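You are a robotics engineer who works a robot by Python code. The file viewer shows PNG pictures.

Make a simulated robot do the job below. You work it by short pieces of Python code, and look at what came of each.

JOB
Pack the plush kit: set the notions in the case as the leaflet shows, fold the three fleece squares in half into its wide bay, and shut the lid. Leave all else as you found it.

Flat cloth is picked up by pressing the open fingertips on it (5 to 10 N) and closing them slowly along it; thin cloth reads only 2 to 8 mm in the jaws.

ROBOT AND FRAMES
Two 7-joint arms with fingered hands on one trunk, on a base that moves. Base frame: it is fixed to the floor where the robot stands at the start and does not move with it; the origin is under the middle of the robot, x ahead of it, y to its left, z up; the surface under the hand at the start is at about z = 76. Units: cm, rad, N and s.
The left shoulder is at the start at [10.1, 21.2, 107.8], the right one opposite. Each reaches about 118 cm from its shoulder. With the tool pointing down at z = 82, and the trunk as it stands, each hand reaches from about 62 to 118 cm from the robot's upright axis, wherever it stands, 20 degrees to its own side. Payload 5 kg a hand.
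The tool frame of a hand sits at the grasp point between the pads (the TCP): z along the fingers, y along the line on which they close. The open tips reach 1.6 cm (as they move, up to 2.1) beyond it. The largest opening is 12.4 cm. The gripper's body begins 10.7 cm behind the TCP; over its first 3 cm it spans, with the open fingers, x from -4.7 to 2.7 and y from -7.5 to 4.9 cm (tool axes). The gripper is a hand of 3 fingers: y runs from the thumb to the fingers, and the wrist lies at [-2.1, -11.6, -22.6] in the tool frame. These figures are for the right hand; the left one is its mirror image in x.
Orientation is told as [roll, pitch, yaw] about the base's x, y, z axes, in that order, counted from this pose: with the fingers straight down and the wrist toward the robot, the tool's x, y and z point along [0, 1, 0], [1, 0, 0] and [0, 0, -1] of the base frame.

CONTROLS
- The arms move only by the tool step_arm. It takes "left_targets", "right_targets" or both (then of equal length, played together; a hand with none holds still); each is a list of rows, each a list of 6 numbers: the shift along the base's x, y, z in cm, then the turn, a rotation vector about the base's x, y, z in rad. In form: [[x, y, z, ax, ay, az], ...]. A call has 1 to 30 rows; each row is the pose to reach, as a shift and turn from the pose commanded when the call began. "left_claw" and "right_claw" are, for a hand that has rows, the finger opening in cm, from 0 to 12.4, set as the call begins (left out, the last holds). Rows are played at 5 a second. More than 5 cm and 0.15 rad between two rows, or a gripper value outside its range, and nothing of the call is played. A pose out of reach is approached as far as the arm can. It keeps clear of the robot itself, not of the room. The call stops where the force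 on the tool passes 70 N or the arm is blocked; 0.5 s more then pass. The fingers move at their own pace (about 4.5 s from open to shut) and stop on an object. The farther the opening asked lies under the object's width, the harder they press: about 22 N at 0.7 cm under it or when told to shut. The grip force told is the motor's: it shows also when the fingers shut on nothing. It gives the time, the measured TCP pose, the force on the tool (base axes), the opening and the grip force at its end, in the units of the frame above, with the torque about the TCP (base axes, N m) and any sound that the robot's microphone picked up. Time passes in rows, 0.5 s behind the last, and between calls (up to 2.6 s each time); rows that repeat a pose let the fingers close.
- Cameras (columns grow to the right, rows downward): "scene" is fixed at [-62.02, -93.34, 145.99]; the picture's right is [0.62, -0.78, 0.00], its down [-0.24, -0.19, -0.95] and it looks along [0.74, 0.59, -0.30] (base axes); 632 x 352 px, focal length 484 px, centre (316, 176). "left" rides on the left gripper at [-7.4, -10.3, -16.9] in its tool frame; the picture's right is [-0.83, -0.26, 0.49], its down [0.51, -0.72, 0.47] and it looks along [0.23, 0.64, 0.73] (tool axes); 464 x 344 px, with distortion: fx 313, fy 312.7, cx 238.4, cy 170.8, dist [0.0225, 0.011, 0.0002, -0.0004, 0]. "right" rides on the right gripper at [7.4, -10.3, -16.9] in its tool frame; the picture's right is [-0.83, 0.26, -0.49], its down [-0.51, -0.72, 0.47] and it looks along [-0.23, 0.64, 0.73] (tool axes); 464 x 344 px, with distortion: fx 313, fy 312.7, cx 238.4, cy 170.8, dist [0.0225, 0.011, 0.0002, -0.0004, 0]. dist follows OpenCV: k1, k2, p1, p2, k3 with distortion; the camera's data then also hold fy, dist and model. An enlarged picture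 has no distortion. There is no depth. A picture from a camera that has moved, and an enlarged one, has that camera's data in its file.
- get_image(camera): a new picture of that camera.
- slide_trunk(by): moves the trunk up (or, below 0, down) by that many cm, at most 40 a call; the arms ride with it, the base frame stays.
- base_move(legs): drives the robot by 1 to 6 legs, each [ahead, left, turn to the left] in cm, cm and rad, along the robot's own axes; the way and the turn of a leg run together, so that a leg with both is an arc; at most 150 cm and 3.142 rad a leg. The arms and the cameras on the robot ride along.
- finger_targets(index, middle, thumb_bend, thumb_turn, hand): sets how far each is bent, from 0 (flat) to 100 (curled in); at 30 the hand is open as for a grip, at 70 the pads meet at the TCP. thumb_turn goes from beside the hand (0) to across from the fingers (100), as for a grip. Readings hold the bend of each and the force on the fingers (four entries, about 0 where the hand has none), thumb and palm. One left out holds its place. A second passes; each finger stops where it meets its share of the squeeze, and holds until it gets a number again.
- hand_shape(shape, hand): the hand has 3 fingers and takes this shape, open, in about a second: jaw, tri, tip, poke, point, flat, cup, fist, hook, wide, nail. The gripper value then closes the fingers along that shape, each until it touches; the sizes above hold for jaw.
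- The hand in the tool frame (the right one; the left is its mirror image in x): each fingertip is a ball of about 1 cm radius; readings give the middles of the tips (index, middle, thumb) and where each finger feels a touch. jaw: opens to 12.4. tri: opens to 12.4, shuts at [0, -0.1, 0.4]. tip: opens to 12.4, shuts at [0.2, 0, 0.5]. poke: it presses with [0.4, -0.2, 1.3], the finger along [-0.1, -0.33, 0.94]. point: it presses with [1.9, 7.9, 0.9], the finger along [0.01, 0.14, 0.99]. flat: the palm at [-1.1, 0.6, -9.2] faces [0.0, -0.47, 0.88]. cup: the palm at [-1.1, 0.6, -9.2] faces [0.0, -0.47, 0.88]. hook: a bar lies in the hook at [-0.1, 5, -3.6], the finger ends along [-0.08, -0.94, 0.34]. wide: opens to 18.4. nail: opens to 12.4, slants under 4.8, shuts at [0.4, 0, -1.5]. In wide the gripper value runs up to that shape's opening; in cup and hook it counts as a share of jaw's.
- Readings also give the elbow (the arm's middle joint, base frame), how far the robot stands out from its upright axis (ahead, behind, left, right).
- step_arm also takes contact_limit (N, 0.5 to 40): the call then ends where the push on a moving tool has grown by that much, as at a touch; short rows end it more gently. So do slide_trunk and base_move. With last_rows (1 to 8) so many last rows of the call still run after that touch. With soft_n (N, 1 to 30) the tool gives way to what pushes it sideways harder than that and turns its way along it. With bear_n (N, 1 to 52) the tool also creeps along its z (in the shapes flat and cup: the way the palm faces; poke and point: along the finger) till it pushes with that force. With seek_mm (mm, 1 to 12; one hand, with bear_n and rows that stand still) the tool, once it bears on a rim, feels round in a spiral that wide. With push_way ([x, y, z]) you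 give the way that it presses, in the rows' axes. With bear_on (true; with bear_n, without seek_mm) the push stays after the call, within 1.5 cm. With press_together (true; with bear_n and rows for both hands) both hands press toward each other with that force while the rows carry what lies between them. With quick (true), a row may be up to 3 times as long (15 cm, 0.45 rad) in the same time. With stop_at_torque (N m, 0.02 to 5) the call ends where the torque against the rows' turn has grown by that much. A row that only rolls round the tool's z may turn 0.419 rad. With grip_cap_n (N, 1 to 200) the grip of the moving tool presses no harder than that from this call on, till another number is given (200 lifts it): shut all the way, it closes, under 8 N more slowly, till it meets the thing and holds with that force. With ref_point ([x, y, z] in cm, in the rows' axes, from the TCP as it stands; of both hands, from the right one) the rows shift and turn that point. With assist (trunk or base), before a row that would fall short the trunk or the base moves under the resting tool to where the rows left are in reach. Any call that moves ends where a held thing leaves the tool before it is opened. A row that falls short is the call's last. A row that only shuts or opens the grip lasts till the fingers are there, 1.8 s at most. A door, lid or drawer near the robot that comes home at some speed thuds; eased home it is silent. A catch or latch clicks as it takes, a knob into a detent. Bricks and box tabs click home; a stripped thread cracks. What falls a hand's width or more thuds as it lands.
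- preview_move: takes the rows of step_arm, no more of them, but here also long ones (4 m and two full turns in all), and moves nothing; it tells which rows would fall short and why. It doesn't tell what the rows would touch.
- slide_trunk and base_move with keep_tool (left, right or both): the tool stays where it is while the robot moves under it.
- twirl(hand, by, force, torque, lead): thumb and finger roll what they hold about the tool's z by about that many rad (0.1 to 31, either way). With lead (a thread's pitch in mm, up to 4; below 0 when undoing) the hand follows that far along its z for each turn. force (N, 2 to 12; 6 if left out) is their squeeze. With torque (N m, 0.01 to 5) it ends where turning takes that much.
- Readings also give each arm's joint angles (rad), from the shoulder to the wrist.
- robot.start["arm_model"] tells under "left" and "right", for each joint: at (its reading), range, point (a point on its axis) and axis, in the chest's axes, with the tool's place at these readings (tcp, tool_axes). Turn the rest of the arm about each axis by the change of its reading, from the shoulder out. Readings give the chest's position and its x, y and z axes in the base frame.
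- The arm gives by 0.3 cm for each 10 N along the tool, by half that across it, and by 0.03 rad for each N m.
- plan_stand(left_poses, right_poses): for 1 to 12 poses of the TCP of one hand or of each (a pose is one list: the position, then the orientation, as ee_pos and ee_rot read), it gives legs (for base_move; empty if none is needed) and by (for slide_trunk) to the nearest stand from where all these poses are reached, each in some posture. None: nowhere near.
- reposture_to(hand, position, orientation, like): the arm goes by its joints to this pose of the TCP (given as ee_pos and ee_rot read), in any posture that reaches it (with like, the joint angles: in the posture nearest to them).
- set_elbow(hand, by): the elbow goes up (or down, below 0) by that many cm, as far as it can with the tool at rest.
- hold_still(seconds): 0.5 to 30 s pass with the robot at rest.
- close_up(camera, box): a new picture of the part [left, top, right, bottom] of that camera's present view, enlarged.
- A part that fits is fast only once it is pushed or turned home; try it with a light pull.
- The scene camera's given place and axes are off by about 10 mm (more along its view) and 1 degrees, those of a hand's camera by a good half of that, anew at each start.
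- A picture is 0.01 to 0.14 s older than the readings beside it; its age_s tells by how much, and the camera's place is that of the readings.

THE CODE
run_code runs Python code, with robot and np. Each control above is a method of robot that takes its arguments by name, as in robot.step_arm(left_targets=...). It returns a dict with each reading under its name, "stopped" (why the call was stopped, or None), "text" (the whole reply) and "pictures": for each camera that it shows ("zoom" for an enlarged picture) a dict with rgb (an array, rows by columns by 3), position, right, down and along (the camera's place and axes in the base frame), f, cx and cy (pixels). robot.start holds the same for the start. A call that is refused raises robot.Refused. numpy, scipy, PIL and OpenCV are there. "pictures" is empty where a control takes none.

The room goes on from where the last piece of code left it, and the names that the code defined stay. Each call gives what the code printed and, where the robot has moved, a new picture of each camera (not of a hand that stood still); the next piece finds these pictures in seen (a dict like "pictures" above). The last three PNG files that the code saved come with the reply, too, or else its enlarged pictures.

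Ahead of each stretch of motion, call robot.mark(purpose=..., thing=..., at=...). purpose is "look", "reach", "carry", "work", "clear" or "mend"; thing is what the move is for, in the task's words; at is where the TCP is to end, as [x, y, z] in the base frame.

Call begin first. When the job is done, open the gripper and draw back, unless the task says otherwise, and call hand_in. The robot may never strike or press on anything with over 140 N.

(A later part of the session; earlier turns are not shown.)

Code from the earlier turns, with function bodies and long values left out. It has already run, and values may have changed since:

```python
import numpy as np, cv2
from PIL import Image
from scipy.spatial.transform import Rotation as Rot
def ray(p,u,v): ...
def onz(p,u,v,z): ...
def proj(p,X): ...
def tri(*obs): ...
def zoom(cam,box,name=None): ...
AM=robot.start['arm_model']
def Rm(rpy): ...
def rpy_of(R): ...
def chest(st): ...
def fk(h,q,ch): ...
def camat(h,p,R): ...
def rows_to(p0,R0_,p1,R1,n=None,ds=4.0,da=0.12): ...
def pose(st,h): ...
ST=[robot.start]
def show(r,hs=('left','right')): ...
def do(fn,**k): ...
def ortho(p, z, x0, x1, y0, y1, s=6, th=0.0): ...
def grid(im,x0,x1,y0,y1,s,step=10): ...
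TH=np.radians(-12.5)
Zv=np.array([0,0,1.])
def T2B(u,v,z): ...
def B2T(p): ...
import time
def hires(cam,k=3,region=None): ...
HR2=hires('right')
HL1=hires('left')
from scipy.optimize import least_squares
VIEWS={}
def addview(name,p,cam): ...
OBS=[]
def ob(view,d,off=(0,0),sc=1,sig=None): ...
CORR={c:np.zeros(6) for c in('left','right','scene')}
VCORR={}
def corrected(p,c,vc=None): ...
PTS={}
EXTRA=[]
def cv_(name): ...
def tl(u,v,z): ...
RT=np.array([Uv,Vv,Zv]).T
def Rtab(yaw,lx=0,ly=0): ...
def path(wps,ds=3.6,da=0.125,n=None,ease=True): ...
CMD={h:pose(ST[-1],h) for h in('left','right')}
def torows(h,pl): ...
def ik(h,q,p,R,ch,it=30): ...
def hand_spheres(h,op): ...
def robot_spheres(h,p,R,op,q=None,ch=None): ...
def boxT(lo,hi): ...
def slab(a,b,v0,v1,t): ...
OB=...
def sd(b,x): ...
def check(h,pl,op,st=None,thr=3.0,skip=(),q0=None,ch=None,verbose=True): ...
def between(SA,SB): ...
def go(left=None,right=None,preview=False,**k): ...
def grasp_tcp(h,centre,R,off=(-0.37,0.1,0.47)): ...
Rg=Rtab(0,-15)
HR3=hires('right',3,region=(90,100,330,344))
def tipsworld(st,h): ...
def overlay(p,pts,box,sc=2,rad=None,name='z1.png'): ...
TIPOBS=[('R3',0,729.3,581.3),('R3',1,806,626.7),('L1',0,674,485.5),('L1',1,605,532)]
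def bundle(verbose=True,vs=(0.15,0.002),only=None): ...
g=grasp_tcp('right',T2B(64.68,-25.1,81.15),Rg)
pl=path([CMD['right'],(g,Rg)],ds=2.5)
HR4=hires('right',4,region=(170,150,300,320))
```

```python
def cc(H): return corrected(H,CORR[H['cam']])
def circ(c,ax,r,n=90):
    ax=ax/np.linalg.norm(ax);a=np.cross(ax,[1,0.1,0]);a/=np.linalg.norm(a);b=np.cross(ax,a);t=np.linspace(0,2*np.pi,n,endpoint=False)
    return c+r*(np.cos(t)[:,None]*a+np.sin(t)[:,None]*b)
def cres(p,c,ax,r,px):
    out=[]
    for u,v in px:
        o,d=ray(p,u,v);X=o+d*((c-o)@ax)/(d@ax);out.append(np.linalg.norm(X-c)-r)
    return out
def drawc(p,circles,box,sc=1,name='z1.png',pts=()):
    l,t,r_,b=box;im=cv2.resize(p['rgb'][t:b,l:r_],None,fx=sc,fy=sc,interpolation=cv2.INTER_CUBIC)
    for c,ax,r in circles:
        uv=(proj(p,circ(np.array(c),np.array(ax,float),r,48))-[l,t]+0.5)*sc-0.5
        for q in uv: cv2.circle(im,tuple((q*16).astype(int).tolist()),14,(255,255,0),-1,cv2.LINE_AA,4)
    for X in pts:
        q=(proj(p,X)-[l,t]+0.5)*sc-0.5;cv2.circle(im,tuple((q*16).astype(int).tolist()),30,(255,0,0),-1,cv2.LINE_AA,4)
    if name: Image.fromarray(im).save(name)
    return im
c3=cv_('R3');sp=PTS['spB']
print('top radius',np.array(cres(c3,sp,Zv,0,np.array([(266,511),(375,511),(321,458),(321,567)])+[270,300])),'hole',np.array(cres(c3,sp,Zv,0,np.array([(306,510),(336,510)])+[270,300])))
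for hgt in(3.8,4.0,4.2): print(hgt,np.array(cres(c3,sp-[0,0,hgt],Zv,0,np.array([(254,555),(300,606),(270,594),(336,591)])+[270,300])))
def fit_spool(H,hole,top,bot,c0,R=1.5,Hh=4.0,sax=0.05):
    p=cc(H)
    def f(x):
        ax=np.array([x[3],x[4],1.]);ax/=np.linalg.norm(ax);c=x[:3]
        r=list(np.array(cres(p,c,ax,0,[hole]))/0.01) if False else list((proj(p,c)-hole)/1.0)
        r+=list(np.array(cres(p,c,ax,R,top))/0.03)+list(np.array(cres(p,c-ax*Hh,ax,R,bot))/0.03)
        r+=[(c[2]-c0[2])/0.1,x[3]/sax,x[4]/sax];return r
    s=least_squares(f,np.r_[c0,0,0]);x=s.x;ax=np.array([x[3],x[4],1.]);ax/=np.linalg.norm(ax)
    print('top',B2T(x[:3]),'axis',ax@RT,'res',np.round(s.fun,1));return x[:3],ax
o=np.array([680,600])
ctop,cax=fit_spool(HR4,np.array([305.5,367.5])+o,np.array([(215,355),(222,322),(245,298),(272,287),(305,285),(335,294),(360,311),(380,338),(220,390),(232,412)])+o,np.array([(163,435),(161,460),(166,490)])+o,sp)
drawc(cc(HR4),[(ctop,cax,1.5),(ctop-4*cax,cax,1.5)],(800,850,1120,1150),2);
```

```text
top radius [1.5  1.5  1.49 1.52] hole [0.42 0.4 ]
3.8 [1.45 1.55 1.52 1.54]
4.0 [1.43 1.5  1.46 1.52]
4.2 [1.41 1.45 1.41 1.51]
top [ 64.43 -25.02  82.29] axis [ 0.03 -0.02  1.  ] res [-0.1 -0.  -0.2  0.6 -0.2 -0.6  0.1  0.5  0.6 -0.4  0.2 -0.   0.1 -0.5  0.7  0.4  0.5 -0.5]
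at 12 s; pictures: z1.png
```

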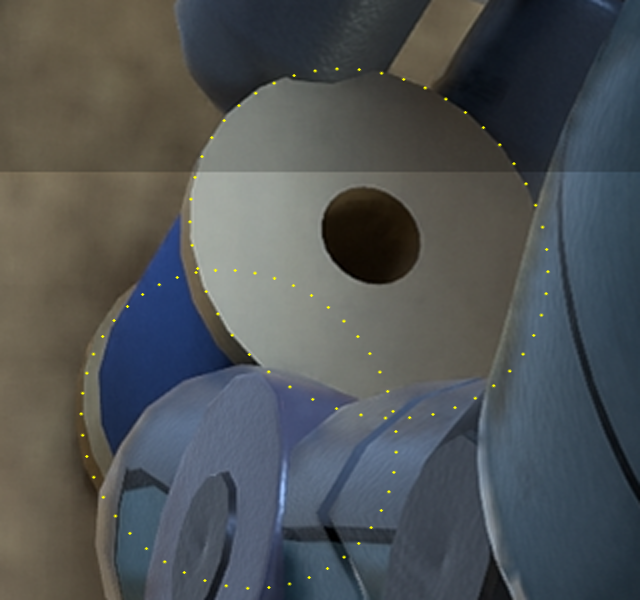

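```python
Image.fromarray(cv2.resize(HR2['rgb'][0:180,380:640],None,fx=4,fy=4,interpolation=cv2.INTER_CUBIC)).save('z1.png')
pg,Rgm=pose(ST[-1],'right')
HOLD=dict(h='right',top=Rgm.T@(ctop-pg),ax=Rgm.T@Zv,Rcmd=CMD['right'][1]);print(HOLD)
def yawed(R,deg): return Rot.from_euler('z',np.radians(deg)).as_matrix()@R
Rp=yawed(Rg,80)
def tcp_for(top,R,hold=None): return np.array(top)-R@(hold or HOLD)['top']
pegB=T2B(36.93,52.68,83.35)
pre=tcp_for(pegB+[0,0,4+7.5],Rp);fin=tcp_for(pegB+[0,0,4],Rp)
g=CMD['right'][0]
plr=path([CMD['right'],(g-Rg[:,2]*7,Rg),(T2B(52,-31,95),Rg),(T2B(41,-10,99),yawed(Rg,25)),(T2B(37,30,101),yawed(Rg,65)),(pre,Rp)],ds=4.6)
pll=path([CMD['left'],(T2B(42,76,112),Rtab(-45,0,-12)),(T2B(48,78,97),Rtab(-85))],n=16)
pll=pll+[pll[-1]]*(len(plr)-len(pll))
_,SA=check('right',plr+[(fin,Rp)],2.4);_,SB=check('left',pll,6);print(between(SA,SB))
go(left=pll,right=plr,preview=True)
```

```text
{'h': 'right', 'top': array([ 0.02, -0.12, -0.58]), 'ax': array([ 0.26, -0.01, -0.97]), 'Rcmd': array([[ 0.21,  0.98,  0.06],
       [ 0.94, -0.22,  0.25],
       [ 0.26,  0.  , -0.97]])}
right 27 rows ikerr 0.310 {'leaf': (-3.6, 'elbow', 19), 'lid': (2.4, 'fore', 26), 'strutL': (0.5, 'fore', 26), 'bay': (1.6, 'tip', 26), 'div': (0.9, 'tip', 26)} q [ 2.   -0.1  -1.39  1.74  1.19 -1.14  0.73] elbowT [57.91 -0.43 98.52]
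left 26 rows ikerr 0.000 {} q [-0.03  1.96  0.49  1.16  2.55 -1.71 -1.88] elbowT [ 10.21  68.63 121.31]
(14.3, 'fing', 'fing', 25)
['right hand would fall short: row 6, 7, 8, 9, 10, 11, 12, 13, 14, 15, 16, 17, 18, 19, 20, 21, 22, 23, 24, 25, 26 (row 6: joint 4 at its end (1 is at the shoulder); short by 4.4 cm and 0.07 rad; another posture of the arm reaches the last pose; with assist the robot looks for a place from which the rows are in reach)']
at 12 s; pictures: scene, z1.png
```

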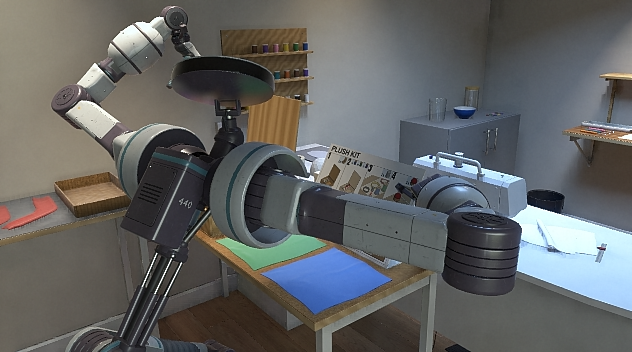

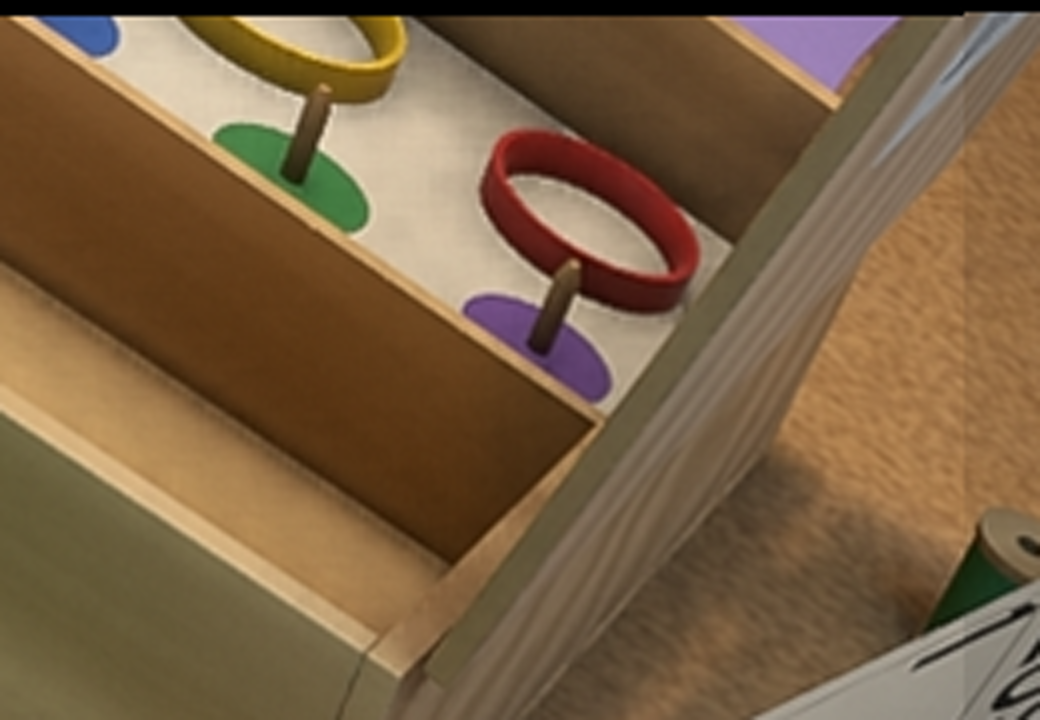

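```python
robot.mark(purpose='carry',thing='blue spool',at=[float(x) for x in fin])
r=do('slide_trunk',by=20);show(r)
print(r['chest position'],r['chest axes'],r['trunk travel left (down, up)'],r['robot x, y, heading'],r['stands out'])
for h in CMD: CMD[h]=pose(r,h)
```

```text
t 15.2 stopped: None
left pos [46.09, 53.02, 141.83] rot [0.002, 0.401, -0.201] F [0.4, 0.2, 0.2] T [-0.03, 0.07, 0.0] open 12.36 grip 0.1 ff [0.0, 0.0, 0.1, 0.1, 0.1, 0.0]
   q [0.571, 1.941, 0.398, 1.74, 2.042, -1.773, 0.12] elbow [6.71, 65.29, 146.49] tips [[-0.92, 7.07, 0.39], [1.53, 7.09, 0.48], [-0.08, -7.17, 0.21]] bend [30.0, 30.0, 30.0, 97.0]
right pos [57.69, -38.22, 101.56] rot [0.262, 0.005, -0.216] F [-0.2, 0.0, -0.2] T [0.0, -0.04, -0.01] open 2.36 grip 8.3 ff [4.0, 1.9, 0.0, 0.0, 6.0, 0.1]
   q [1.08, 1.599, -0.796, 2.288, 1.042, -0.911, 1.19] elbow [8.98, -69.1, 128.2] tips [[0.82, 1.95, 0.51], [-1.59, 1.87, 0.48], [-0.07, -2.26, 0.28]] bend [64.0, 64.0, 61.0, 100.0]
[]
[4.49, 0.02, 128.42] [[0.9144, -0.0002, -0.4049], [0.0002, 1.0, -0.0001], [0.4049, 0.0001, 0.9144]] [-46.7, 9.6] [-0.05, -0.51, 0.0] [64.0, 26.0, 74.0, 77.0]
at 15 s; pictures: scene, right, left
```

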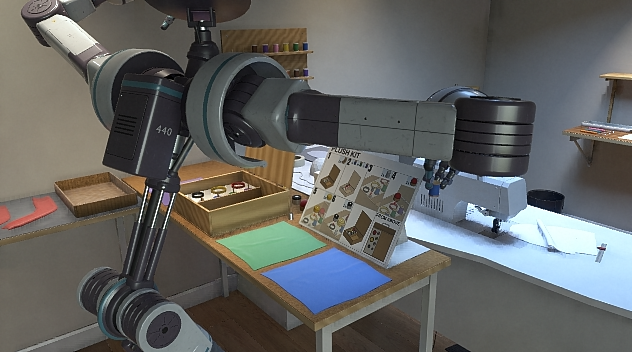

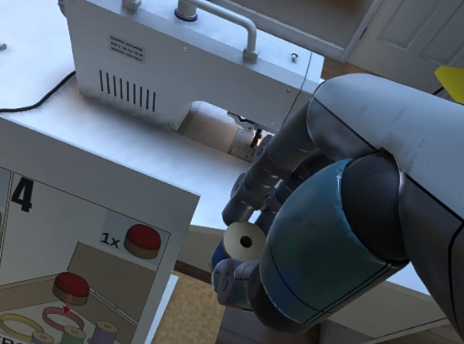

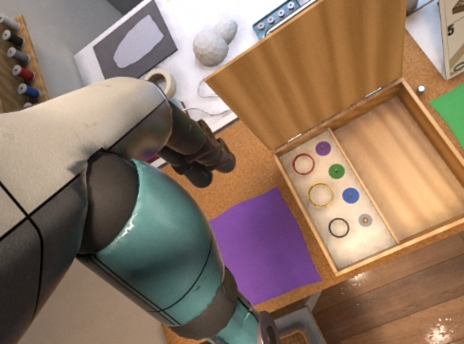

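```python
V3=dict(seen)
HS3=hires('scene',5,region=(150,130,430,280));HL2=hires('left',3,region=(190,0,464,320))
Image.fromarray(HS3['rgb'][720:1240,800:1640]).save('z1.png')
Image.fromarray(HS3['rgb'][700:1360,1480:2150]).save('z2.png')
Image.fromarray(HL2['rgb'][0:960,570:]).save('z3.png')
```

```text
at 15 s; pictures: z1.png, z2.png, z3.png
```

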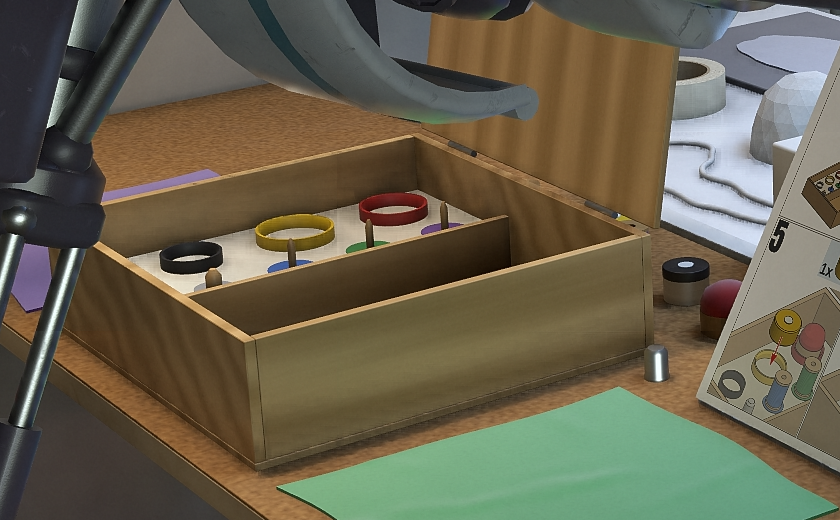

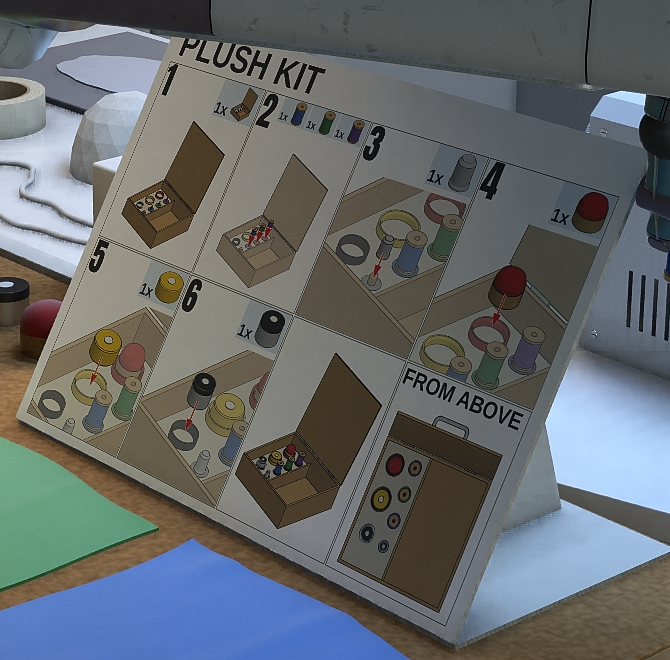

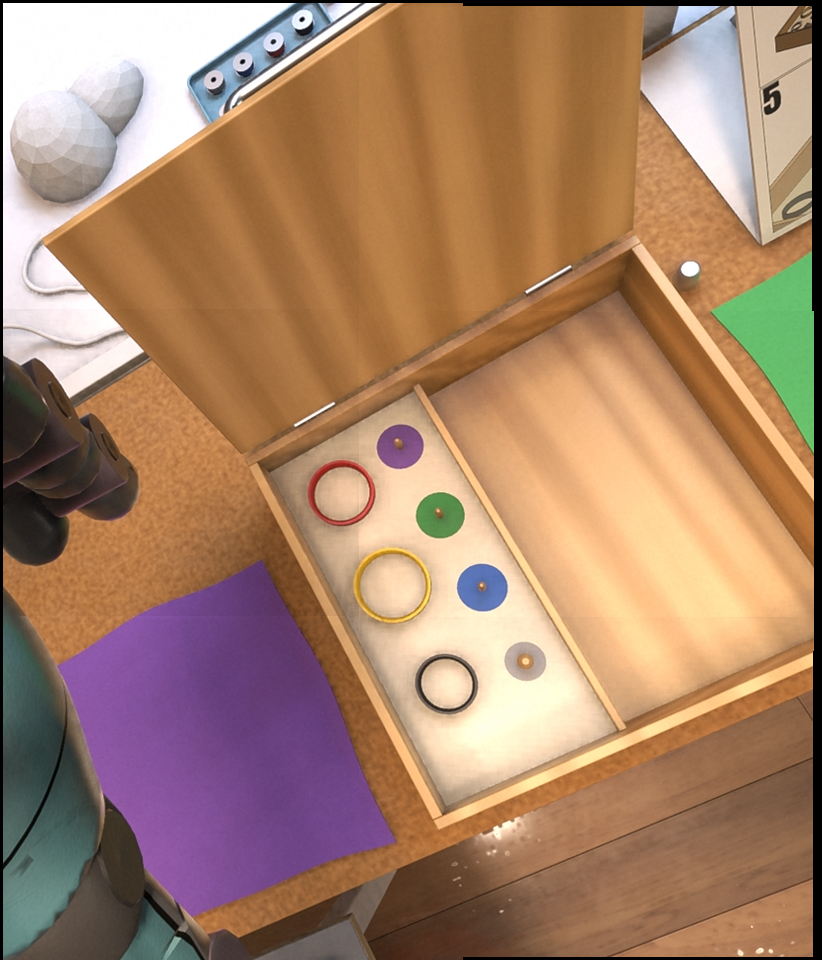

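```python
addview('S3',HS3,'scene');addview('L2',HL2,'left')
ob('S3',dict(tP=(443,202),tG=(369,219),tB=(291,238),tT=(213,271),thim=(656,348),rimBR=(651,234),gBL=(620,387),gFL=(277,487),divB=(508,216),red=(393,203),yel=(295,226),blk=(191,250),pBR=(219,174),lfBL=(697,398)),off=(800,720),sig=0.001)
ob('L2',dict(rimBR=(635,237),thim=(689,271),gBL=(713,313),dP=(400,446),dG=(440,515),dB=(482,587),dT=(525,661),tP=(398,441),tG=(439,511),tB=(482,586),tT=(525.5,661),red=(341,492),yel=(392,585),blk=(446,684),pBR=(262,561),pFR=(395,843),divB=(419,386),lidTL=(44,241),lfBL=(763,245),rimFL=(439,825)),off=(570,0))
ob('L1',dict(dB=(547,563.5),dT=(604,661),tB=(546,561),tT=(604.5,661.5),blk=(499,691),pFR=(434,898),divB=(462,299),rimFL=(484,890)),off=(500,0))
ob('L0',dict(lidTL=(507,105)),sc=2,sig=0.003);ob('R1',dict(lfBL=(191,302)),sc=3,sig=0.0025);ob('R2',dict(divB=(380+600/4,420/4)))
EXTRA[:]=[lambda P:[(P[a][2]-P['gBL'][2])/0.15 for a in('gBR','gFL','bBL','pBR','pFR')],lambda P:[(P[a][2]-P['dG'][2])/0.05 for a in('dP','dB','dT')],lambda P:(P['rimFL'][2]-P['rimBR'][2])/0.05]
bundle()
cs3=cv_('S3')
print('black',B2T(tri((cs3,686+800,265+720),(cv_('R1'),64,-4))[0]),[B2T(onz(cs3,686+800,306+720,78.4))])
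print('rimFR',B2T(onz(cs3,247+800,339+720,87.7)),B2T(onz(cs3,257+800,470+720,78.4)))
o,d=ray(cs3,632+800,222+720);print([B2T(o+d*(z-o[2])/d[2]) for z in(79,80,81,82.3)])
```

```text
left [-0.48 -0.55 -0.06] [-0.33  0.08  0.27]
right [ 0.27 -0.43  0.36] [-0.05  0.08  0.64]
scene [-0.56 -0.01  0.25] [-0.31 -0.32  0.91]
L0 [-0.04  0.04 -0.04] [0.03 0.03 0.  ]
L1 [-0.03 -0.03 -0.05] [ 0.02  0.04 -0.01]
L2 [-0.02 -0.02  0.02] [-0.05  0.    0.03]
R1 [ 0.05  0.08 -0.02] [ 0.05 -0.01 -0.02]
R2 [-0.    0.05  0.04] [-0.01 -0.   -0.02]
R3 [ 0.06 -0.15  0.04] [-0.03 -0.02 -0.01]
big ('S3', 'pBR') [46.  23.9]
big ('R2', 'divB') [3.92 1.55]
bBL T [47.75 -1.37 78.51]
blk T [31.61 58.74 83.68]
dB T [36.92 52.66 82.75]
dG T [43.57 52.58 82.75]
dP T [50.17 52.47 82.75]
dT T [30.52 52.76 82.75]
divB T [53.39 48.76 84.23]
gBL T [48.13 26.3  78.42]
gBR T [47.38  1.59 78.41]
gFL T [22.04 27.45 78.37]
lfBL T [50.76 20.6  78.66]
lfBR T [ 49.9  -20.97  78.85]
lfTL T [ 65.64  20.46 104.47]
lfTR T [ 64.96 -21.34 104.65]
lidTL T [ 60.83  63.6  119.33]
pBR T [48.12 67.93 78.77]
pFR T [22.16 69.06 78.41]
plate T [ 69.04 -21.57  78.63]
red T [48.98 58.45 83.61]
rimBR T [54.08 30.34 87.32]
rimFL T [22.85 64.21 87.33]
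spB T [ 64.65 -25.18  82.37]
tB T [36.86 52.68 85.01]
tBR T [ 69.66 -28.59  78.18]
tG T [43.56 52.55 84.98]
tP T [50.11 52.48 84.94]
tT T [30.51 52.77 83.95]
thim T [51.51 26.36 80.32]
yel T [40.27 58.57 83.6 ]
black [61.96 36.51 81.17] [array([60.88, 35.52, 78.4 ])]
rimFR [22.21 30.3  87.7 ] [22.18 30.54 78.4 ]
[array([68.04, 52.64, 79.  ]), array([66.42, 50.3 , 80.  ]), array([64.8 , 47.96, 81.  ]), array([62.68, 44.91, 82.3 ])]
at 15 s; pictures: none, as the robot has not moved
```

```python
OBS[:]=[o for o in OBS if o[:2] not in(('S3','pBR'),('R2','divB'))];bundle(only=['dB','tB','dG','dP','dT','tT','pBR','rimBR','gBL','divB'])
HS3b=hires('scene',2,region=(0,150,330,352));Image.fromarray(HS3b['rgb'][300:,:700]).save('z1.png')
z=zoom('left',[230,270,400,344],'z2.png')
c=cv_('L2')
for zz in(60,70,76):print('side corner',B2T(onz(c,570+352,916,zz)))
print('leg',B2T(onz(cv_('S'),678,890,0)),B2T(onz(cv_('S'),570+295,240+750,0)))
```

```text
left [-0.47 -0.48 -0.12] [-0.16  0.06  0.35]
right [ 0.22 -0.33  0.22] [0.2  0.17 0.63]
scene [-0.15  0.51  0.2 ] [-0.06 -0.45  1.18]
L0 [-0.01  0.02 -0.02] [-0.    0.01  0.  ]
L1 [-0.03 -0.01 -0.02] [ 0.03  0.03 -0.02]
L2 [-0.04 -0.02  0.01] [-0.03  0.02  0.02]
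R1 [ 0.01  0.06 -0.01] [ 0.04  0.02 -0.02]
R2 [0.02 0.04 0.02] [ 0.03 -0.02 -0.02]
R3 [ 0.05 -0.1   0.04] [-0.02 -0.02 -0.01]
dB T [36.94 52.66 83.22]
dG T [43.53 52.56 83.22]
dP T [50.1  52.43 83.22]
dT T [30.58 52.77 83.22]
divB T [53.53 48.75 84.36]
gBL T [48.08 26.33 78.64]
pBR T [48.33 67.87 78.63]
rimBR T [54.   30.36 87.62]
tB T [36.86 52.68 85.5 ]
tT T [30.56 52.78 84.43]
side corner [15.66 79.85 60.  ]
side corner [17.19 77.34 70.  ]
side corner [18.11 75.84 76.  ]
leg [ 66.16 113.87   0.  ] [74.78 66.15  0.  ]
at 15 s; pictures: z1.png, z2.png
```

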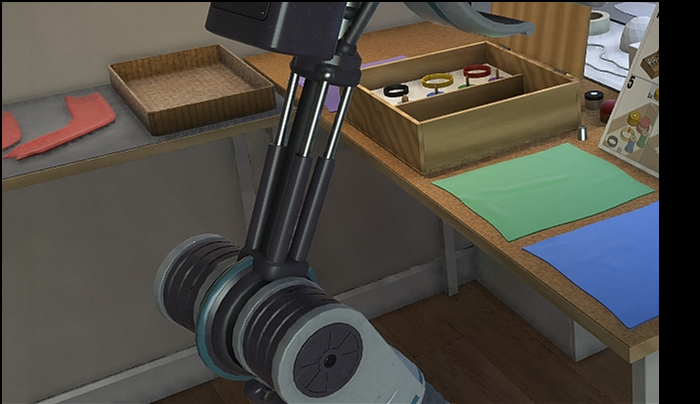

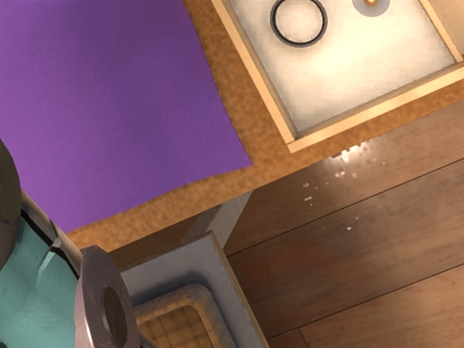

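```python
_A={h:(np.array(AM[h]['point'],float),np.array(AM[h]['axis'],float)/np.linalg.norm(AM[h]['axis'],axis=1)[:,None],np.array(AM[h]['at'])) for h in AM}
_K={h:np.array([[[0,-a[2],a[1]],[a[2],0,-a[0]],[-a[1],a[0],0]] for a in _A[h][1]]) for h in AM};_K2={h:_K[h]@_K[h] for h in AM}
_TA={h:Rot.from_matrix(np.array(AM[h]['tool_axes']).T).as_matrix() for h in AM};I3=np.eye(3)
def fk(h,q,ch):
    Pn,An,at=_A[h];d=np.asarray(q)-at;Ri=I3+np.sin(d)[:,None,None]*_K[h]+(1-np.cos(d))[:,None,None]*_K2[h]
    t,R=ch;pts=np.empty((7,3));axs=np.empty((7,3))
    for i in range(7):
        pts[i]=R@Pn[i]+t;axs[i]=R@An[i];R=R@Ri[i];t=pts[i]-R@Pn[i]
    return R@np.array(AM[h]['tcp'])+t,R@_TA[h],pts,axs
def jac(h,q,ch):
    pc,Rc,pts,ax=fk(h,q,ch);return np.vstack([np.cross(ax,pc-pts).T/40,ax.T])
CH_LOCAL={0:(8.51,109.04,36.55),20:(4.54,128.42,23.88),29.6:(1.5,137.6,16)}
def chest_at(u,v,head,lift=20):
    ks=sorted(CH_LOCAL);x,z,pt=[np.interp(lift,ks,[CH_LOCAL[k][i] for k in ks]) for i in range(3)]
    Rz=Rot.from_euler('z',TH+np.radians(head)).as_matrix()
    return T2B(u,v,0)+Rz@np.array([x,0.5*0,z]),Rz@Rot.from_euler('y',np.radians(pt)).as_matrix()
def clearance(h,p,R,op,q,ch,skip=(),parts=None):
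    S=robot_spheres(h,p,R,op,q,ch)
    if parts: S=[s for s in S if s[2] in parts]
    X=np.array([s[0] for s in S])@RT;r=np.array([s[1] for s in S]);best=(99,)
    for n,b in OB.items():
        if n in skip: continue
        d=sd(b,X)-r;k=d.argmin()
        if d[k]<best[0]: best=(round(float(d[k]),1),n,S[k][2])
    return best
ARM=('fore','elbow','upper');QS={'left':[0.57,1.6,0.4,1.74,2.0,-1.5,0.1],'right':[1.3,1.3,-0.8,1.9,1.4,-1.3,0.3]}
def seedik(h,p,R,ch):
    best=None
    for j7 in(0,-1.8,1.8):
        q0=np.array(QS[h]);q0[6]=j7
        q,e=ik(h,q0,p,R,ch,it=40)
        if e<0.003: return q
    return None
def postures(h,p,R,ch,op=5,q=None,step=0.15,n=14):
    q=seedik(h,p,R,ch) if q is None else q
    if q is None: return []
    rg=np.array(AM[h]['range']);out=[]
    for sg in(1,-1):
        qq=q.copy();prev=None
        for k in range(n):
            if not(k==0 and sg==-1):
                out.append((clearance(h,p,R,op,qq,ch,parts=ARM),round(float(np.minimum(qq-rg[:,0],rg[:,1]-qq).min()),2),qq.copy(),B2T(fk(h,qq,ch)[2][3])))
            nv=np.linalg.svd(jac(h,qq,ch))[2][-1]
            nv=nv*(np.sign(nv[2])*sg if prev is None else np.sign(nv@prev));prev=nv
            qq,e=ik(h,qq+step*nv,p,R,ch,it=6)
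            if e>0.003 or (qq<rg[:,0]).any() or (qq>rg[:,1]).any():break
    return sorted(out,key=lambda o:o[3][2])
def best_posture(h,p,R,ch,op=5):
    o=[x for x in postures(h,p,R,ch,op) if x[1]>0.1]
    return max(o,key=lambda x:min(x[0][0],8)+min(x[1],0.4)) if o else None
OB['handle']=boxT((60,38,110),(65,56,118));OB['side']=boxT((-60,75.5,60),(18,116,85))
OB['bay']=boxT((23,49,78),(53.3,63.3,83.2));OB['div']=boxT((23,48.5,78),(53.3,49.3,84.4));OB['wallL']=boxT((22.6,63,78),(54,64.1,87.7));OB['lid']=slab((54.7,88),(61.2,119.5),30.3,63.8,1.0)
def handscan(h,cen,op,yaws,leans,skip=('table',)):
    print(h,cen)
    for y in yaws:
        row=[]
        for lx in leans:
            R=Rtab(y,lx);p=grasp_tcp(h,T2B(*cen),R);c=clearance(h,p,R,op,None,None,skip);row.append('%5.1f %-6s%-5s'%c)
        print('%5d'%y,' | '.join(row))
print('leans -40 -25 -12 0 12 25 40')
LE=(-40,-25,-12,0,12,25,40)
handscan('left',(61.2,60,81.1),5,(-180,-150,-120,-90,-60,-30,0),LE)
handscan('left',(64.5,47.5,81.1),5,(-180,-150,-120,-90,-60,-30),LE)
handscan('right',(61.7,36.2,80.2),6,(30,60,90,120,150,180),LE)
handscan('right',(60,29.3,80),7,(0,30,60,90,120,150,180),LE)
```

```text
leans -40 -25 -12 0 12 25 40
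left (61.2, 60, 81.1)
 -180  -0.1 lid   fing  |  -0.4 lid   fing  |  -0.5 lid   fing  |  -0.4 lid   fing  |  -0.5 lid   fing  |  -0.5 lid   fing  |  -0.3 lid   fing 
 -150  -1.8 lid   fing  |  -2.2 lid   body  |  -1.3 lid   fing  |  -0.7 lid   fing  |  -0.1 lid   fing  |   0.6 lid   fing  |   1.6 lid   fing 
 -120  -2.8 lid   body  |  -3.6 lid   body  |  -1.6 lid   fing  |   0.2 lid   fing  |   1.5 lid   fing  |   2.8 lid   fing  |   3.7 wallB tip  
  -90  -2.3 lid   body  |  -4.2 lid   body  |  -1.5 lid   body  |   1.4 lid   body  |   3.8 lid   fing  |   4.4 iron  wrist |   2.2 iron  wrist
  -60  -3.9 lid   body  |  -3.8 lid   body  |  -3.8 lid   wrist |  -0.9 lid   wrist |   2.0 lid   thumb |   3.1 lid   cam   |   0.8 iron  wrist
  -30  -3.6 lid   body  |  -3.8 lid   body  |  -4.2 lid   body  |  -3.8 lid   wrist |  -0.9 lid   thumb |   1.3 lid   thumb |   2.7 lid   thumb
    0  -4.0 lid   wrist |  -3.6 lid   wrist |  -3.6 lid   body  |  -3.7 lid   body  |  -3.6 lid   body  |  -1.8 lid   thumb |  -0.2 lid   thumb
left (64.5, 47.5, 81.1)
 -180   2.9 lid   fing  |   2.8 lid   fing  |   2.8 lid   fing  |   2.8 lid   fing  |   2.2 socketbody  |   0.5 socketthumb |  -1.2 socketwrist
 -150  -0.1 lid   body  |   1.0 lid   body  |   1.9 lid   fing  |   2.5 lid   fing  |   2.8 socketbody  |   0.1 socketbody  |  -2.5 socketbody 
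 -120  -3.5 lid   wrist |  -1.4 lid   cam   |   0.7 lid   cam   |   3.2 lid   cam   |   2.9 socketbody  |   0.1 socketbody  |  -3.1 socketbody 
  -90  -4.1 lid   body  |  -4.8 lid   wrist |  -1.8 lid   cam   |  -2.7 lid   cam   |   0.5 lid   cam   |   0.9 socketfing  |  -0.1 socketfing 
  -60  -3.8 lid   body  |  -3.7 lid   wrist |  -4.6 lid   wrist |  -3.0 lid   wrist |  -1.6 lid   cam   |  -0.5 lid   cam   |   1.8 socketfing 
  -30  -3.6 lid   wrist |  -3.7 lid   wrist |  -4.3 lid   wrist |  -4.2 lid   wrist |  -4.9 lid   wrist |  -2.6 lid   wrist |  -1.8 lid   cam  
right (61.7, 36.2, 80.2)
   30  -4.0 leaf  wrist |  -1.2 leaf  wrist |  -1.7 lid   wrist |  -3.5 lid   wrist |  -3.8 lid   wrist |  -3.7 lid   body  |  -4.3 lid   body 
   60  -2.0 socketbody  |  -2.5 leaf  wrist |  -1.8 leaf  wrist |  -1.9 lid   wrist |  -3.6 lid   wrist |  -4.1 lid   body  |  -3.8 lid   body 
   90  -3.3 socketbody  |   0.3 socketbody  |   0.5 leaf  wrist |  -0.8 leaf  wrist |  -1.5 lid   wrist |  -4.1 lid   wrist |  -2.9 lid   body 
  120  -3.3 socketbody  |  -0.4 socketbody  |   2.1 lid   fing  |   0.4 leaf  cam   |  -0.9 lid   fing  |  -2.9 lid   body  |  -4.0 lid   body 
  150  -2.3 socketbody  |   0.1 socketwrist |   0.5 lid   fing  |   0.1 lid   fing  |  -0.7 lid   fing  |  -1.6 lid   body  |  -2.6 lid   body 
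  180   0.5 lid   fing  |   0.2 lid   fing  |   0.1 lid   fing  |   0.3 lid   fing  |   0.2 lid   fing  |   0.4 socketcam   |  -2.9 socketcam  
right (60, 29.3, 80)
    0  -3.7 leaf  body  |  -1.7 leaf  body  |  -0.1 wallB thumb |  -2.0 lid   body  |  -4.0 lid   body  |  -4.2 lid   body  |  -4.1 lid   body 
   30  -5.1 strutLwrist |  -4.1 leaf  wrist |  -1.1 leaf  wrist |  -0.4 lid   body  |  -3.3 lid   body  |  -3.8 lid   body  |  -4.1 lid   body 
   60  -2.6 strutLwrist |  -3.8 leaf  wrist |  -4.0 leaf  wrist |  -0.6 leaf  wrist |  -2.2 lid   body  |  -3.9 lid   body  |  -2.9 lid   body 
   90  -2.5 socketwrist |  -1.2 leaf  cam   |  -2.6 leaf  wrist |  -3.5 leaf  wrist |  -2.0 lid   body  |  -3.8 lid   body  |  -1.3 lid   body 
  120  -2.9 socketbody  |   0.3 leaf  cam   |  -2.6 leaf  cam   |  -2.3 leaf  wrist |  -4.4 leaf  wrist |  -2.5 leaf  wrist |  -2.2 leaf  thumb
  150  -2.1 socketwrist |  -0.1 lid   fing  |  -0.8 lid   fing  |  -1.1 wallR fing  |  -1.2 leaf  wrist |  -2.9 strutLcam   |  -3.7 leaf  body 
  180  -1.1 lid   fing  |  -1.3 lid   fing  |  -1.2 lid   fing  |  -1.3 lid   fing  |  -0.5 wallB fing  |  -0.1 wallR fing  |  -2.2 leaf  body
at 15 s; pictures: none, as the robot has not moved
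```

```python
def kp(h,cen,yaw,lx,ly=0):
    R=Rtab(yaw,lx,ly);return h,grasp_tcp(h,T2B(*cen),R),R
KEY=dict(blue=kp('right',(36.9,52.7,86),80,-15),green=kp('left',(61.2,60,81.1),-100,10),pur=kp('left',(64.5,47.5,81.1),-130,3),pur2=kp('left',(64.5,47.5,81.1),-165,-20),
 gplace=kp('left',(43.5,52.6,86),-75,10),red=kp('right',(60,29.3,80),5,-12),blk=kp('right',(61.7,36.2,80.2),120,-12),thim=kp('right',(51.4,26.3,79.5),30,-10))
t0=time.time()
for stand in((0,40,0,20),(0,40,-20,20),(0,40,0,29.6),(3,42,-25,29.6),(-8,35,0,20),(0,25,0,29.6),(0,10,12,29.6)):
    ch=chest_at(*stand);print(stand)
    for n,(h,p,R) in KEY.items():
        b=best_posture(h,p,R,ch);print('   ',n,b and (b[0],b[1],b[2],b[3]))
print(time.time()-t0)
```

```text
(0, 40, 0, 20)
    blue ((8.7, 'wallR', 'fore'), 0.26, array([ 1.08,  0.51, -1.15,  2.25,  1.06, -1.27,  0.14]), array([34.13, -1.48, 94.16]))
    green ((7.6, 'lid', 'fore'), 0.81, array([ 1.52,  0.92, -1.43,  1.65,  1.94, -1.2 , -1.14]), array([ 34.95,  97.1 , 113.67]))
    pur None
    pur2 None
    gplace ((8.7, 'wall', 'elbow'), 0.21, array([-0.91,  2.12,  0.76,  2.3 ,  1.59, -0.41, -0.21]), array([ 33.11, 100.81, 131.6 ]))
    red ((9.1, 'strutL', 'fore'), 0.35, array([ 0.79,  0.77, -0.77,  2.16,  0.44, -1.24,  0.97]), array([ 21.95, -12.59,  94.87]))
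    blk ((-0.5, 'leaf', 'fore'), 0.2, array([ 2.11,  0.39, -2.35,  1.5 ,  2.66, -0.92, -1.61]), array([ 51.57,   3.05, 130.74]))
    thim ((8.7, 'table', 'elbow'), 0.25, array([ 0.47,  0.75, -0.43,  2.26,  0.72, -1.19,  0.3 ]), array([ 11.51, -12.75,  91.86]))
(0, 40, -20, 20)
    blue ((9.1, 'wallR', 'fore'), 0.43, array([ 1.22,  0.22, -1.37,  2.08,  1.17, -1.27,  0.01]), array([29.06, -0.5 , 95.32]))
    green ((7.9, 'lid', 'fore'), 0.69, array([ 0.99,  1.36, -0.96,  1.83,  1.99, -1.08, -1.17]), array([ 37.3 ,  98.05, 117.83]))
    pur ((1.2, 'lid', 'fore'), 0.72, array([ 1.81,  1.08, -1.85,  1.72,  2.13, -1.09, -1.54]), array([ 50.62,  87.28, 122.18]))
    pur2 ((1.6, 'lid', 'fore'), 0.74, array([ 1.58,  1.12, -1.56,  1.72,  2.1 , -1.26, -2.26]), array([ 48.2 ,  89.18, 118.19]))
    gplace None
    red ((9.7, 'strutL', 'fore'), 0.53, array([ 1.11,  0.49, -1.14,  1.98,  0.5 , -1.21,  0.9 ]), array([ 19.42, -10.45,  94.92]))
    blk ((-1.6, 'leaf', 'fore'), 0.2, array([ 2.03, -0.03, -2.26,  1.23,  2.66, -1.1 , -1.65]), array([ 45.13,   5.69, 127.21]))
    thim ((9.4, 'table', 'fore'), 0.42, array([ 0.93,  0.59, -0.95,  2.1 ,  0.78, -1.17,  0.3 ]), array([ 11.06, -12.48,  92.61]))
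(0, 40, 0, 29.6)
    blue ((8.5, 'wallR', 'fore'), 0.44, array([ 0.63,  0.39, -0.92,  2.07,  0.95, -1.36, -0.19]), array([21.03,  3.13, 95.27]))
    green ((6.7, 'lid', 'fore'), 0.88, array([ 1.35,  0.81, -1.53,  1.43,  1.98, -1.12, -1.31]), array([ 34.72,  93.32, 120.05]))
    pur None
    pur2 ((-1.0, 'lid', 'fore'), 0.5, array([ 1.57,  0.52, -1.87,  1.26,  2.22, -1.26, -2.5 ]), array([ 44.67,  82.08, 124.25]))
    gplace ((9.4, 'side', 'elbow'), 0.4, array([ 0.4 ,  0.73, -0.46,  2.12,  1.21, -1.34, -0.55]), array([ 11.2 ,  91.73, 100.89]))
    red ((8.2, 'table', 'fore'), 0.56, array([ 0.33,  0.29, -0.3 ,  1.96,  0.28, -1.23,  0.38]), array([ 9.01,  6.04, 91.15]))
    blk ((-0.1, 'leaf', 'fore'), 0.16, array([ 1.81,  0.3 , -2.37,  1.26,  2.7 , -0.95, -1.74]), array([ 49.7 ,   6.98, 132.56]))
    thim ((8.5, 'table', 'fore'), 0.46, array([ 0.17,  0.2 , -0.06,  2.05,  0.56, -1.36, -0.29]), array([ 1.86,  9.71, 89.97]))
(3, 42, -25, 29.6)
    blue ((8.7, 'wallR', 'fore'), 0.54, array([ 0.81,  0.2 , -1.26,  1.97,  1.05, -1.37, -0.29]), array([17.13,  5.27, 96.51]))
    green ((8.0, 'lid', 'fore'), 0.76, array([ 0.5 ,  1.28, -0.72,  1.76,  1.91, -0.99, -1.21]), array([ 39.72,  98.11, 122.18]))
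    pur ((1.8, 'lid', 'fore'), 0.7, array([ 1.53,  1.07, -1.87,  1.64,  2.13, -0.95, -1.61]), array([ 54.19,  85.94, 127.92]))
    pur2 ((2.2, 'lid', 'fore'), 0.58, array([ 1.57,  1.09, -1.94,  1.64,  2.24, -1.02, -2.42]), array([ 53.94,  86.6 , 128.79]))
    gplace ((11.0, 'side', 'elbow'), 0.17, array([-0.27,  0.62,  0.22,  2.34,  1.14, -1.31, -0.54]), array([ 11.75,  92.82, 102.45]))
    red ((8.4, 'table', 'fore'), 0.53, array([ 0.49,  0.13, -0.63,  1.81,  0.31, -1.23,  0.23]), array([ 7.13, 12.22, 91.02]))
    blk ((-0.7, 'leaf', 'fore'), 0.18, array([ 1.74, -0.16, -2.35,  1.01,  2.68, -1.13, -1.8 ]), array([ 43.37,  10.93, 129.49]))
    thim ((8.1, 'table', 'fore'), 0.41, array([ 0.31,  0.01, -0.32,  1.91,  0.5 , -1.48, -0.5 ]), array([ 1.9 , 20.08, 89.32]))
(-8, 35, 0, 20)
    blue ((8.3, 'wallR', 'fore'), 0.49, array([ 1.11,  0.36, -1.08,  2.03,  1.11, -1.32,  0.02]), array([29.09,  0.13, 93.4 ]))
    green ((5.7, 'lid', 'fore'), 0.67, array([ 1.54,  0.84, -1.38,  1.37,  1.99, -1.34, -1.31]), array([ 29.94,  89.28, 113.14]))
    pur None
    pur2 ((-2.7, 'lid', 'fore'), 0.51, array([ 1.77,  0.58, -1.75,  1.22,  2.21, -1.46, -2.5 ]), array([ 39.25,  79.41, 118.1 ]))
    gplace ((11.6, 'lid', 'fore'), 0.37, array([-0.76,  2.19,  0.59,  2.1 ,  2.23, -0.39, -0.84]), array([ 26.77,  93.85, 136.31]))
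    red ((9.2, 'strutL', 'fore'), 0.55, array([ 0.96,  0.63, -0.86,  1.96,  0.46, -1.24,  0.95]), array([ 21.36, -11.99,  94.35]))
    blk ((-1.6, 'leaf', 'fore'), 0.14, array([ 2.03,  0.24, -2.3 ,  1.18,  2.72, -1.08, -1.65]), array([ 45.58,   5.3 , 127.34]))
    thim ((9.3, 'table', 'elbow'), 0.43, array([ 0.78,  0.72, -0.69,  2.09,  0.73, -1.15,  0.41]), array([ 14.19, -16.08,  93.6 ]))
(0, 25, 0, 29.6)
    blue ((8.3, 'wallR', 'fore'), 0.52, array([ 0.72,  0.12, -1.06,  1.87,  0.81, -1.35, -0.09]), array([25.3 ,  1.24, 94.43]))
    green ((4.2, 'lid', 'fore'), 0.75, array([ 1.33,  0.94, -1.49,  1.3 ,  2.06, -1.26, -1.55]), array([ 30.45,  82.75, 121.77]))
    pur ((-4.9, 'lid', 'fore'), 0.11, array([ 0.91,  0.47, -0.56,  1.26,  1.28, -1.9 , -1.81]), array([ 31.53,  66.12, 103.67]))
    pur2 ((-3.9, 'lid', 'fore'), 0.4, array([ 1.4 ,  0.72, -1.56,  1.24,  2.01, -1.49, -2.6 ]), array([ 37.85,  75.19, 120.46]))
    gplace ((9.7, 'side', 'elbow'), 0.49, array([ 0.2 ,  0.73, -0.06,  2.03,  1.36, -1.52, -0.85]), array([  4.17,  78.01, 101.16]))
    red ((8.2, 'table', 'elbow'), 0.63, array([ 0.54,  0.31, -0.73,  1.88,  0.13, -1.24,  0.8 ]), array([18.02, -8.62, 93.08]))
    blk ((-1.0, 'leaf', 'fore'), 0.2, array([ 1.74,  0.09, -2.26,  1.11,  2.66, -0.95, -1.58]), array([ 50.75,   2.27, 129.34]))
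    thim ((8.0, 'table', 'fore'), 0.49, array([ 0.25,  0.16, -0.39,  2.02,  0.34, -1.29, -0.01]), array([ 5.55, -2.43, 89.53]))
(0, 10, 12, 29.6)
    blue ((9.1, 'wallR', 'fore'), 0.4, array([ 0.79, -0.01, -1.04,  1.66,  0.71, -1.26,  0.05]), array([31.53, -1.51, 96.25]))
    green ((0.1, 'lid', 'fore'), 0.48, array([ 1.39,  0.68, -1.46,  0.84,  2.01, -1.53, -1.85]), array([ 28.06,  65.49, 119.91]))
    pur ((-5.2, 'handle', 'fore'), 0.56, array([ 1.61,  0.5 , -1.94,  0.93,  2.24, -1.45, -2.2 ]), array([ 35.85,  59.77, 125.38]))
    pur2 ((-5.7, 'lid', 'fore'), 0.12, array([ 1.43,  0.53, -1.53,  0.89,  1.92, -1.71, -2.89]), array([ 33.11,  60.18, 119.52]))
    gplace ((12.5, 'wallL', 'fore'), 0.44, array([ 0.5 ,  0.84, -0.29,  1.74,  1.52, -1.57, -1.1 ]), array([  1.85,  67.7 , 105.79]))
    red ((8.1, 'strutL', 'fore'), 0.65, array([ 0.6 ,  0.25, -0.79,  1.81, -0.02, -1.32,  1.04]), array([ 26.53, -15.37,  93.23]))
    blk ((-0.9, 'leaf', 'fore'), 0.19, array([ 1.7 ,  0.09, -2.22,  1.02,  2.67, -0.9 , -1.45]), array([ 54.06,  -1.43, 127.87]))
    thim ((9.4, 'table', 'elbow'), 0.54, array([ 0.54,  0.41, -0.84,  1.98,  0.22, -1.2 ,  0.7 ]), array([ 24.72, -23.6 ,  94.28]))
2.807525873184204
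at 15 s; pictures: none, as the robot has not moved
```

```python
def search(h,cen,op,ch,yaws,lxs,lys=(0,),top=6,minh=0.8,skip=(),off=(-0.37,0.1,0.47)):
    out=[]
    for y in yaws:
        for lx in lxs:
            for ly in lys:
                R=Rtab(y,lx,ly);p=grasp_tcp(h,T2B(*cen),R,off)
                c=clearance(h,p,R,op,None,None,('table',)+tuple(skip));ct=clearance(h,p,R,op,None,None,skip,parts=('body','wrist','cam','fing','thumb'))
                c=min(c,ct)
                if c[0]<minh: continue
                b=best_posture(h,p,R,ch,op)
                if b: out.append((min(c[0],b[0][0]),(y,lx,ly),c,b[0],b[1],b[2],b[3]))
    out.sort(key=lambda o:-o[0])
    for o in out[:top]: print('  ',*o)
    return out
for stand in((0,40,-15,20),(0,42,-25,20),(0,42,-25,29)):
    ch=chest_at(*stand);print(stand,'purple')
    search('left',(64.5,47.5,81.1),5,ch,list(range(-195,20,15)),range(-60,71,15),top=5)
for stand in((0,40,-15,20),(0,20,0,20),(0,10,15,29),(0,0,30,29)):
    ch=chest_at(*stand);print(stand,'black')
    search('right',(61.7,36.2,80.2),6,ch,list(range(-30,200,15)),range(-70,41,10),(-15,0,15),top=4)
```

```text
(0, 40, -15, 20) purple
   2.8 (-195, -30, 0) (3.0, 'table', 'fing') (2.8, 'lid', 'fore') 0.21 [ 1.64  0.9  -1.6   1.52  2.11 -1.58 -2.79] [ 50.17  85.07 116.35]
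   2.8 (-180, -30, 0) (2.8, 'lid', 'fing') (3.1, 'lid', 'fore') 0.35 [ 1.71  0.98 -1.72  1.59  2.22 -1.35 -2.65] [ 48.78  87.88 118.84]
   2.3 (-195, -45, 0) (2.3, 'table', 'fing') (4.0, 'lid', 'fore') 0.12 [ 1.14  0.83 -0.87  1.44  1.96 -1.85 -2.88] [ 43.86  84.64 103.2 ]
   2.3 (-180, -45, 0) (2.3, 'table', 'fing') (5.4, 'lid', 'fore') 0.11 [ 1.5   1.03 -1.51  1.55  2.32 -1.37 -2.9 ] [ 45.62  90.17 114.84]
   2.1 (-45, 45, 0) (2.1, 'lid', 'cam') (6.1, 'lid', 'fore') 0.46 [ 1.39  1.18 -1.5   1.71  2.4  -0.61 -0.46] [ 40.02  95.64 115.83]
(0, 42, -25, 20) purple
   3.0 (-195, -30, 0) (3.0, 'table', 'fing') (3.9, 'lid', 'fore') 0.22 [ 1.62  1.11 -1.63  1.62  2.16 -1.49 -2.78] [ 52.85  86.21 118.65]
   2.8 (-180, -30, 0) (2.8, 'lid', 'fing') (3.8, 'lid', 'fore') 0.38 [ 1.57  1.19 -1.58  1.69  2.2  -1.32 -2.62] [ 50.46  89.29 118.89]
   2.4 (-135, 15, 0) (2.4, 'socket', 'body') (2.8, 'handle', 'fore') 0.54 [ 1.41  1.05 -1.31  1.62  1.97 -1.46 -1.38] [ 52.46  84.71 113.8 ]
   2.3 (-195, -45, 0) (2.3, 'table', 'fing') (4.8, 'iron', 'fore') 0.16 [ 0.88  0.96 -0.6   1.54  1.96 -1.82 -2.85] [ 45.08  86.31 102.98]
   2.3 (-180, -45, 0) (2.3, 'table', 'fing') (5.3, 'iron', 'fore') 0.12 [ 1.27  1.22 -1.28  1.64  2.31 -1.32 -2.88] [ 47.27  91.57 115.43]
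(0, 42, -25, 29) purple
   2.8 (-180, -30, 0) (2.8, 'lid', 'fing') (2.9, 'lid', 'fore') 0.24 [ 1.41  1.06 -1.68  1.48  2.23 -1.26 -2.76] [ 50.63  85.78 124.44]
   2.4 (-195, -30, 0) (3.0, 'table', 'fing') (2.4, 'lid', 'fore') 0.11 [ 1.37  0.98 -1.59  1.41  2.11 -1.47 -2.89] [ 51.75  82.96 122.44]
   2.3 (-180, -45, 0) (2.3, 'table', 'fing') (4.3, 'lid', 'fore') 0.12 [ 0.79  0.99 -0.83  1.42  2.06 -1.48 -2.89] [ 42.8   88.   112.71]
   2.1 (-45, 45, 0) (2.1, 'lid', 'cam') (5.7, 'lid', 'fore') 0.54 [ 0.69  1.16 -0.94  1.58  2.32 -0.63 -0.53] [ 39.66  94.08 117.37]
   2.0 (-105, 15, 0) (2.2, 'socket', 'body') (2.0, 'lid', 'fore') 0.59 [ 1.56  1.06 -1.89  1.54  2.27 -0.89 -1.28] [ 51.75  85.35 127.58]
(0, 40, -15, 20) black
   1.1 (105, -20, 15) (1.2, 'table', 'fing') (1.1, 'lid', 'fore') 0.28 [ 2.07 -0.   -2.29  1.29  2.51 -1.05 -1.22] [ 47.64   8.22 129.2 ]
   1.0 (135, -10, 0) (1.0, 'lid', 'fing') (1.1, 'leaf', 'fore') 0.14 [ 2.09 -0.02 -2.36  1.25  2.72 -1.15 -1.89] [ 47.76   8.96 129.84]
   0.6 (90, -20, 15) (0.8, 'lid', 'cam') (0.6, 'leaf', 'fore') 0.19 [ 2.13  0.01 -2.38  1.35  2.66 -0.88 -1.1 ] [ 47.31   7.4  131.68]
   0.5 (150, -20, 0) (0.9, 'socket', 'wrist') (0.5, 'lid', 'fore') 0.33 [ 1.91 -0.07 -2.11  1.06  2.34 -1.55 -1.81] [ 47.94  11.92 122.  ]
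(0, 20, 0, 20) black
   1.2 (105, -20, 15) (1.2, 'table', 'fing') (2.3, 'leaf', 'fore') 0.14 [ 2.11 -0.07 -2.39  1.24  2.72 -0.91 -1.12] [ 53.86   4.79 130.9 ]
   1.2 (120, -20, 15) (1.2, 'table', 'fing') (2.0, 'lid', 'fore') 0.26 [ 2.05 -0.09 -2.3   1.17  2.57 -1.08 -1.24] [ 53.83   5.79 128.39]
   0.9 (135, -20, 15) (0.9, 'lid', 'fing') (1.3, 'lid', 'fore') 0.33 [ 1.95 -0.07 -2.11  1.13  2.29 -1.29 -1.33] [ 53.76   5.34 123.87]
   0.9 (150, -20, 0) (0.9, 'socket', 'wrist') (2.2, 'lid', 'fore') 0.13 [ 2.   -0.18 -2.37  0.96  2.73 -1.39 -1.79] [ 52.99   9.97 125.46]
(0, 10, 15, 29) black
   1.2 (105, -20, 15) (1.2, 'table', 'fing') (2.1, 'leaf', 'fore') 0.2 [ 1.79  0.03 -2.36  1.01  2.66 -0.91 -1.08] [ 54.64   3.9  130.47]
   1.2 (120, -20, 15) (1.2, 'table', 'fing') (2.1, 'lid', 'fore') 0.31 [ 1.72 -0.   -2.26  0.91  2.5  -1.1  -1.23] [ 53.74   5.38 127.81]
   0.9 (135, -20, 15) (0.9, 'lid', 'fing') (1.0, 'lid', 'fore') 0.41 [ 1.59  0.   -1.95  0.83  2.12 -1.34 -1.33] [ 52.43   5.39 122.65]
   0.9 (150, -20, 0) (0.9, 'socket', 'wrist') (1.6, 'lid', 'fore') 0.24 [ 1.62 -0.11 -2.26  0.59  2.62 -1.47 -1.79] [ 50.67  10.11 123.15]
(0, 0, 30, 29) black
   1.2 (105, -20, 15) (1.2, 'table', 'fing') (2.1, 'leaf', 'fore') 0.21 [ 1.77  0.18 -2.33  0.98  2.66 -0.88 -0.99] [ 57.55   1.82 129.93]
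   1.2 (120, -20, 15) (1.2, 'table', 'fing') (2.7, 'leaf', 'fore') 0.25 [ 1.74  0.12 -2.31  0.87  2.62 -1.05 -1.19] [ 56.1    4.43 128.33]
   1.0 (135, -10, 0) (1.0, 'lid', 'fing') (1.3, 'leaf', 'fore') 0.12 [ 1.74  0.23 -2.26  0.98  2.74 -0.96 -1.6 ] [ 58.13  -0.21 128.53]
   0.9 (135, -20, 15) (0.9, 'lid', 'fing') (1.7, 'leaf', 'fore') 0.52 [ 1.62  0.12 -2.    0.77  2.24 -1.29 -1.3 ] [ 54.81   4.56 123.49]
at 15 s; pictures: none, as the robot has not moved
```

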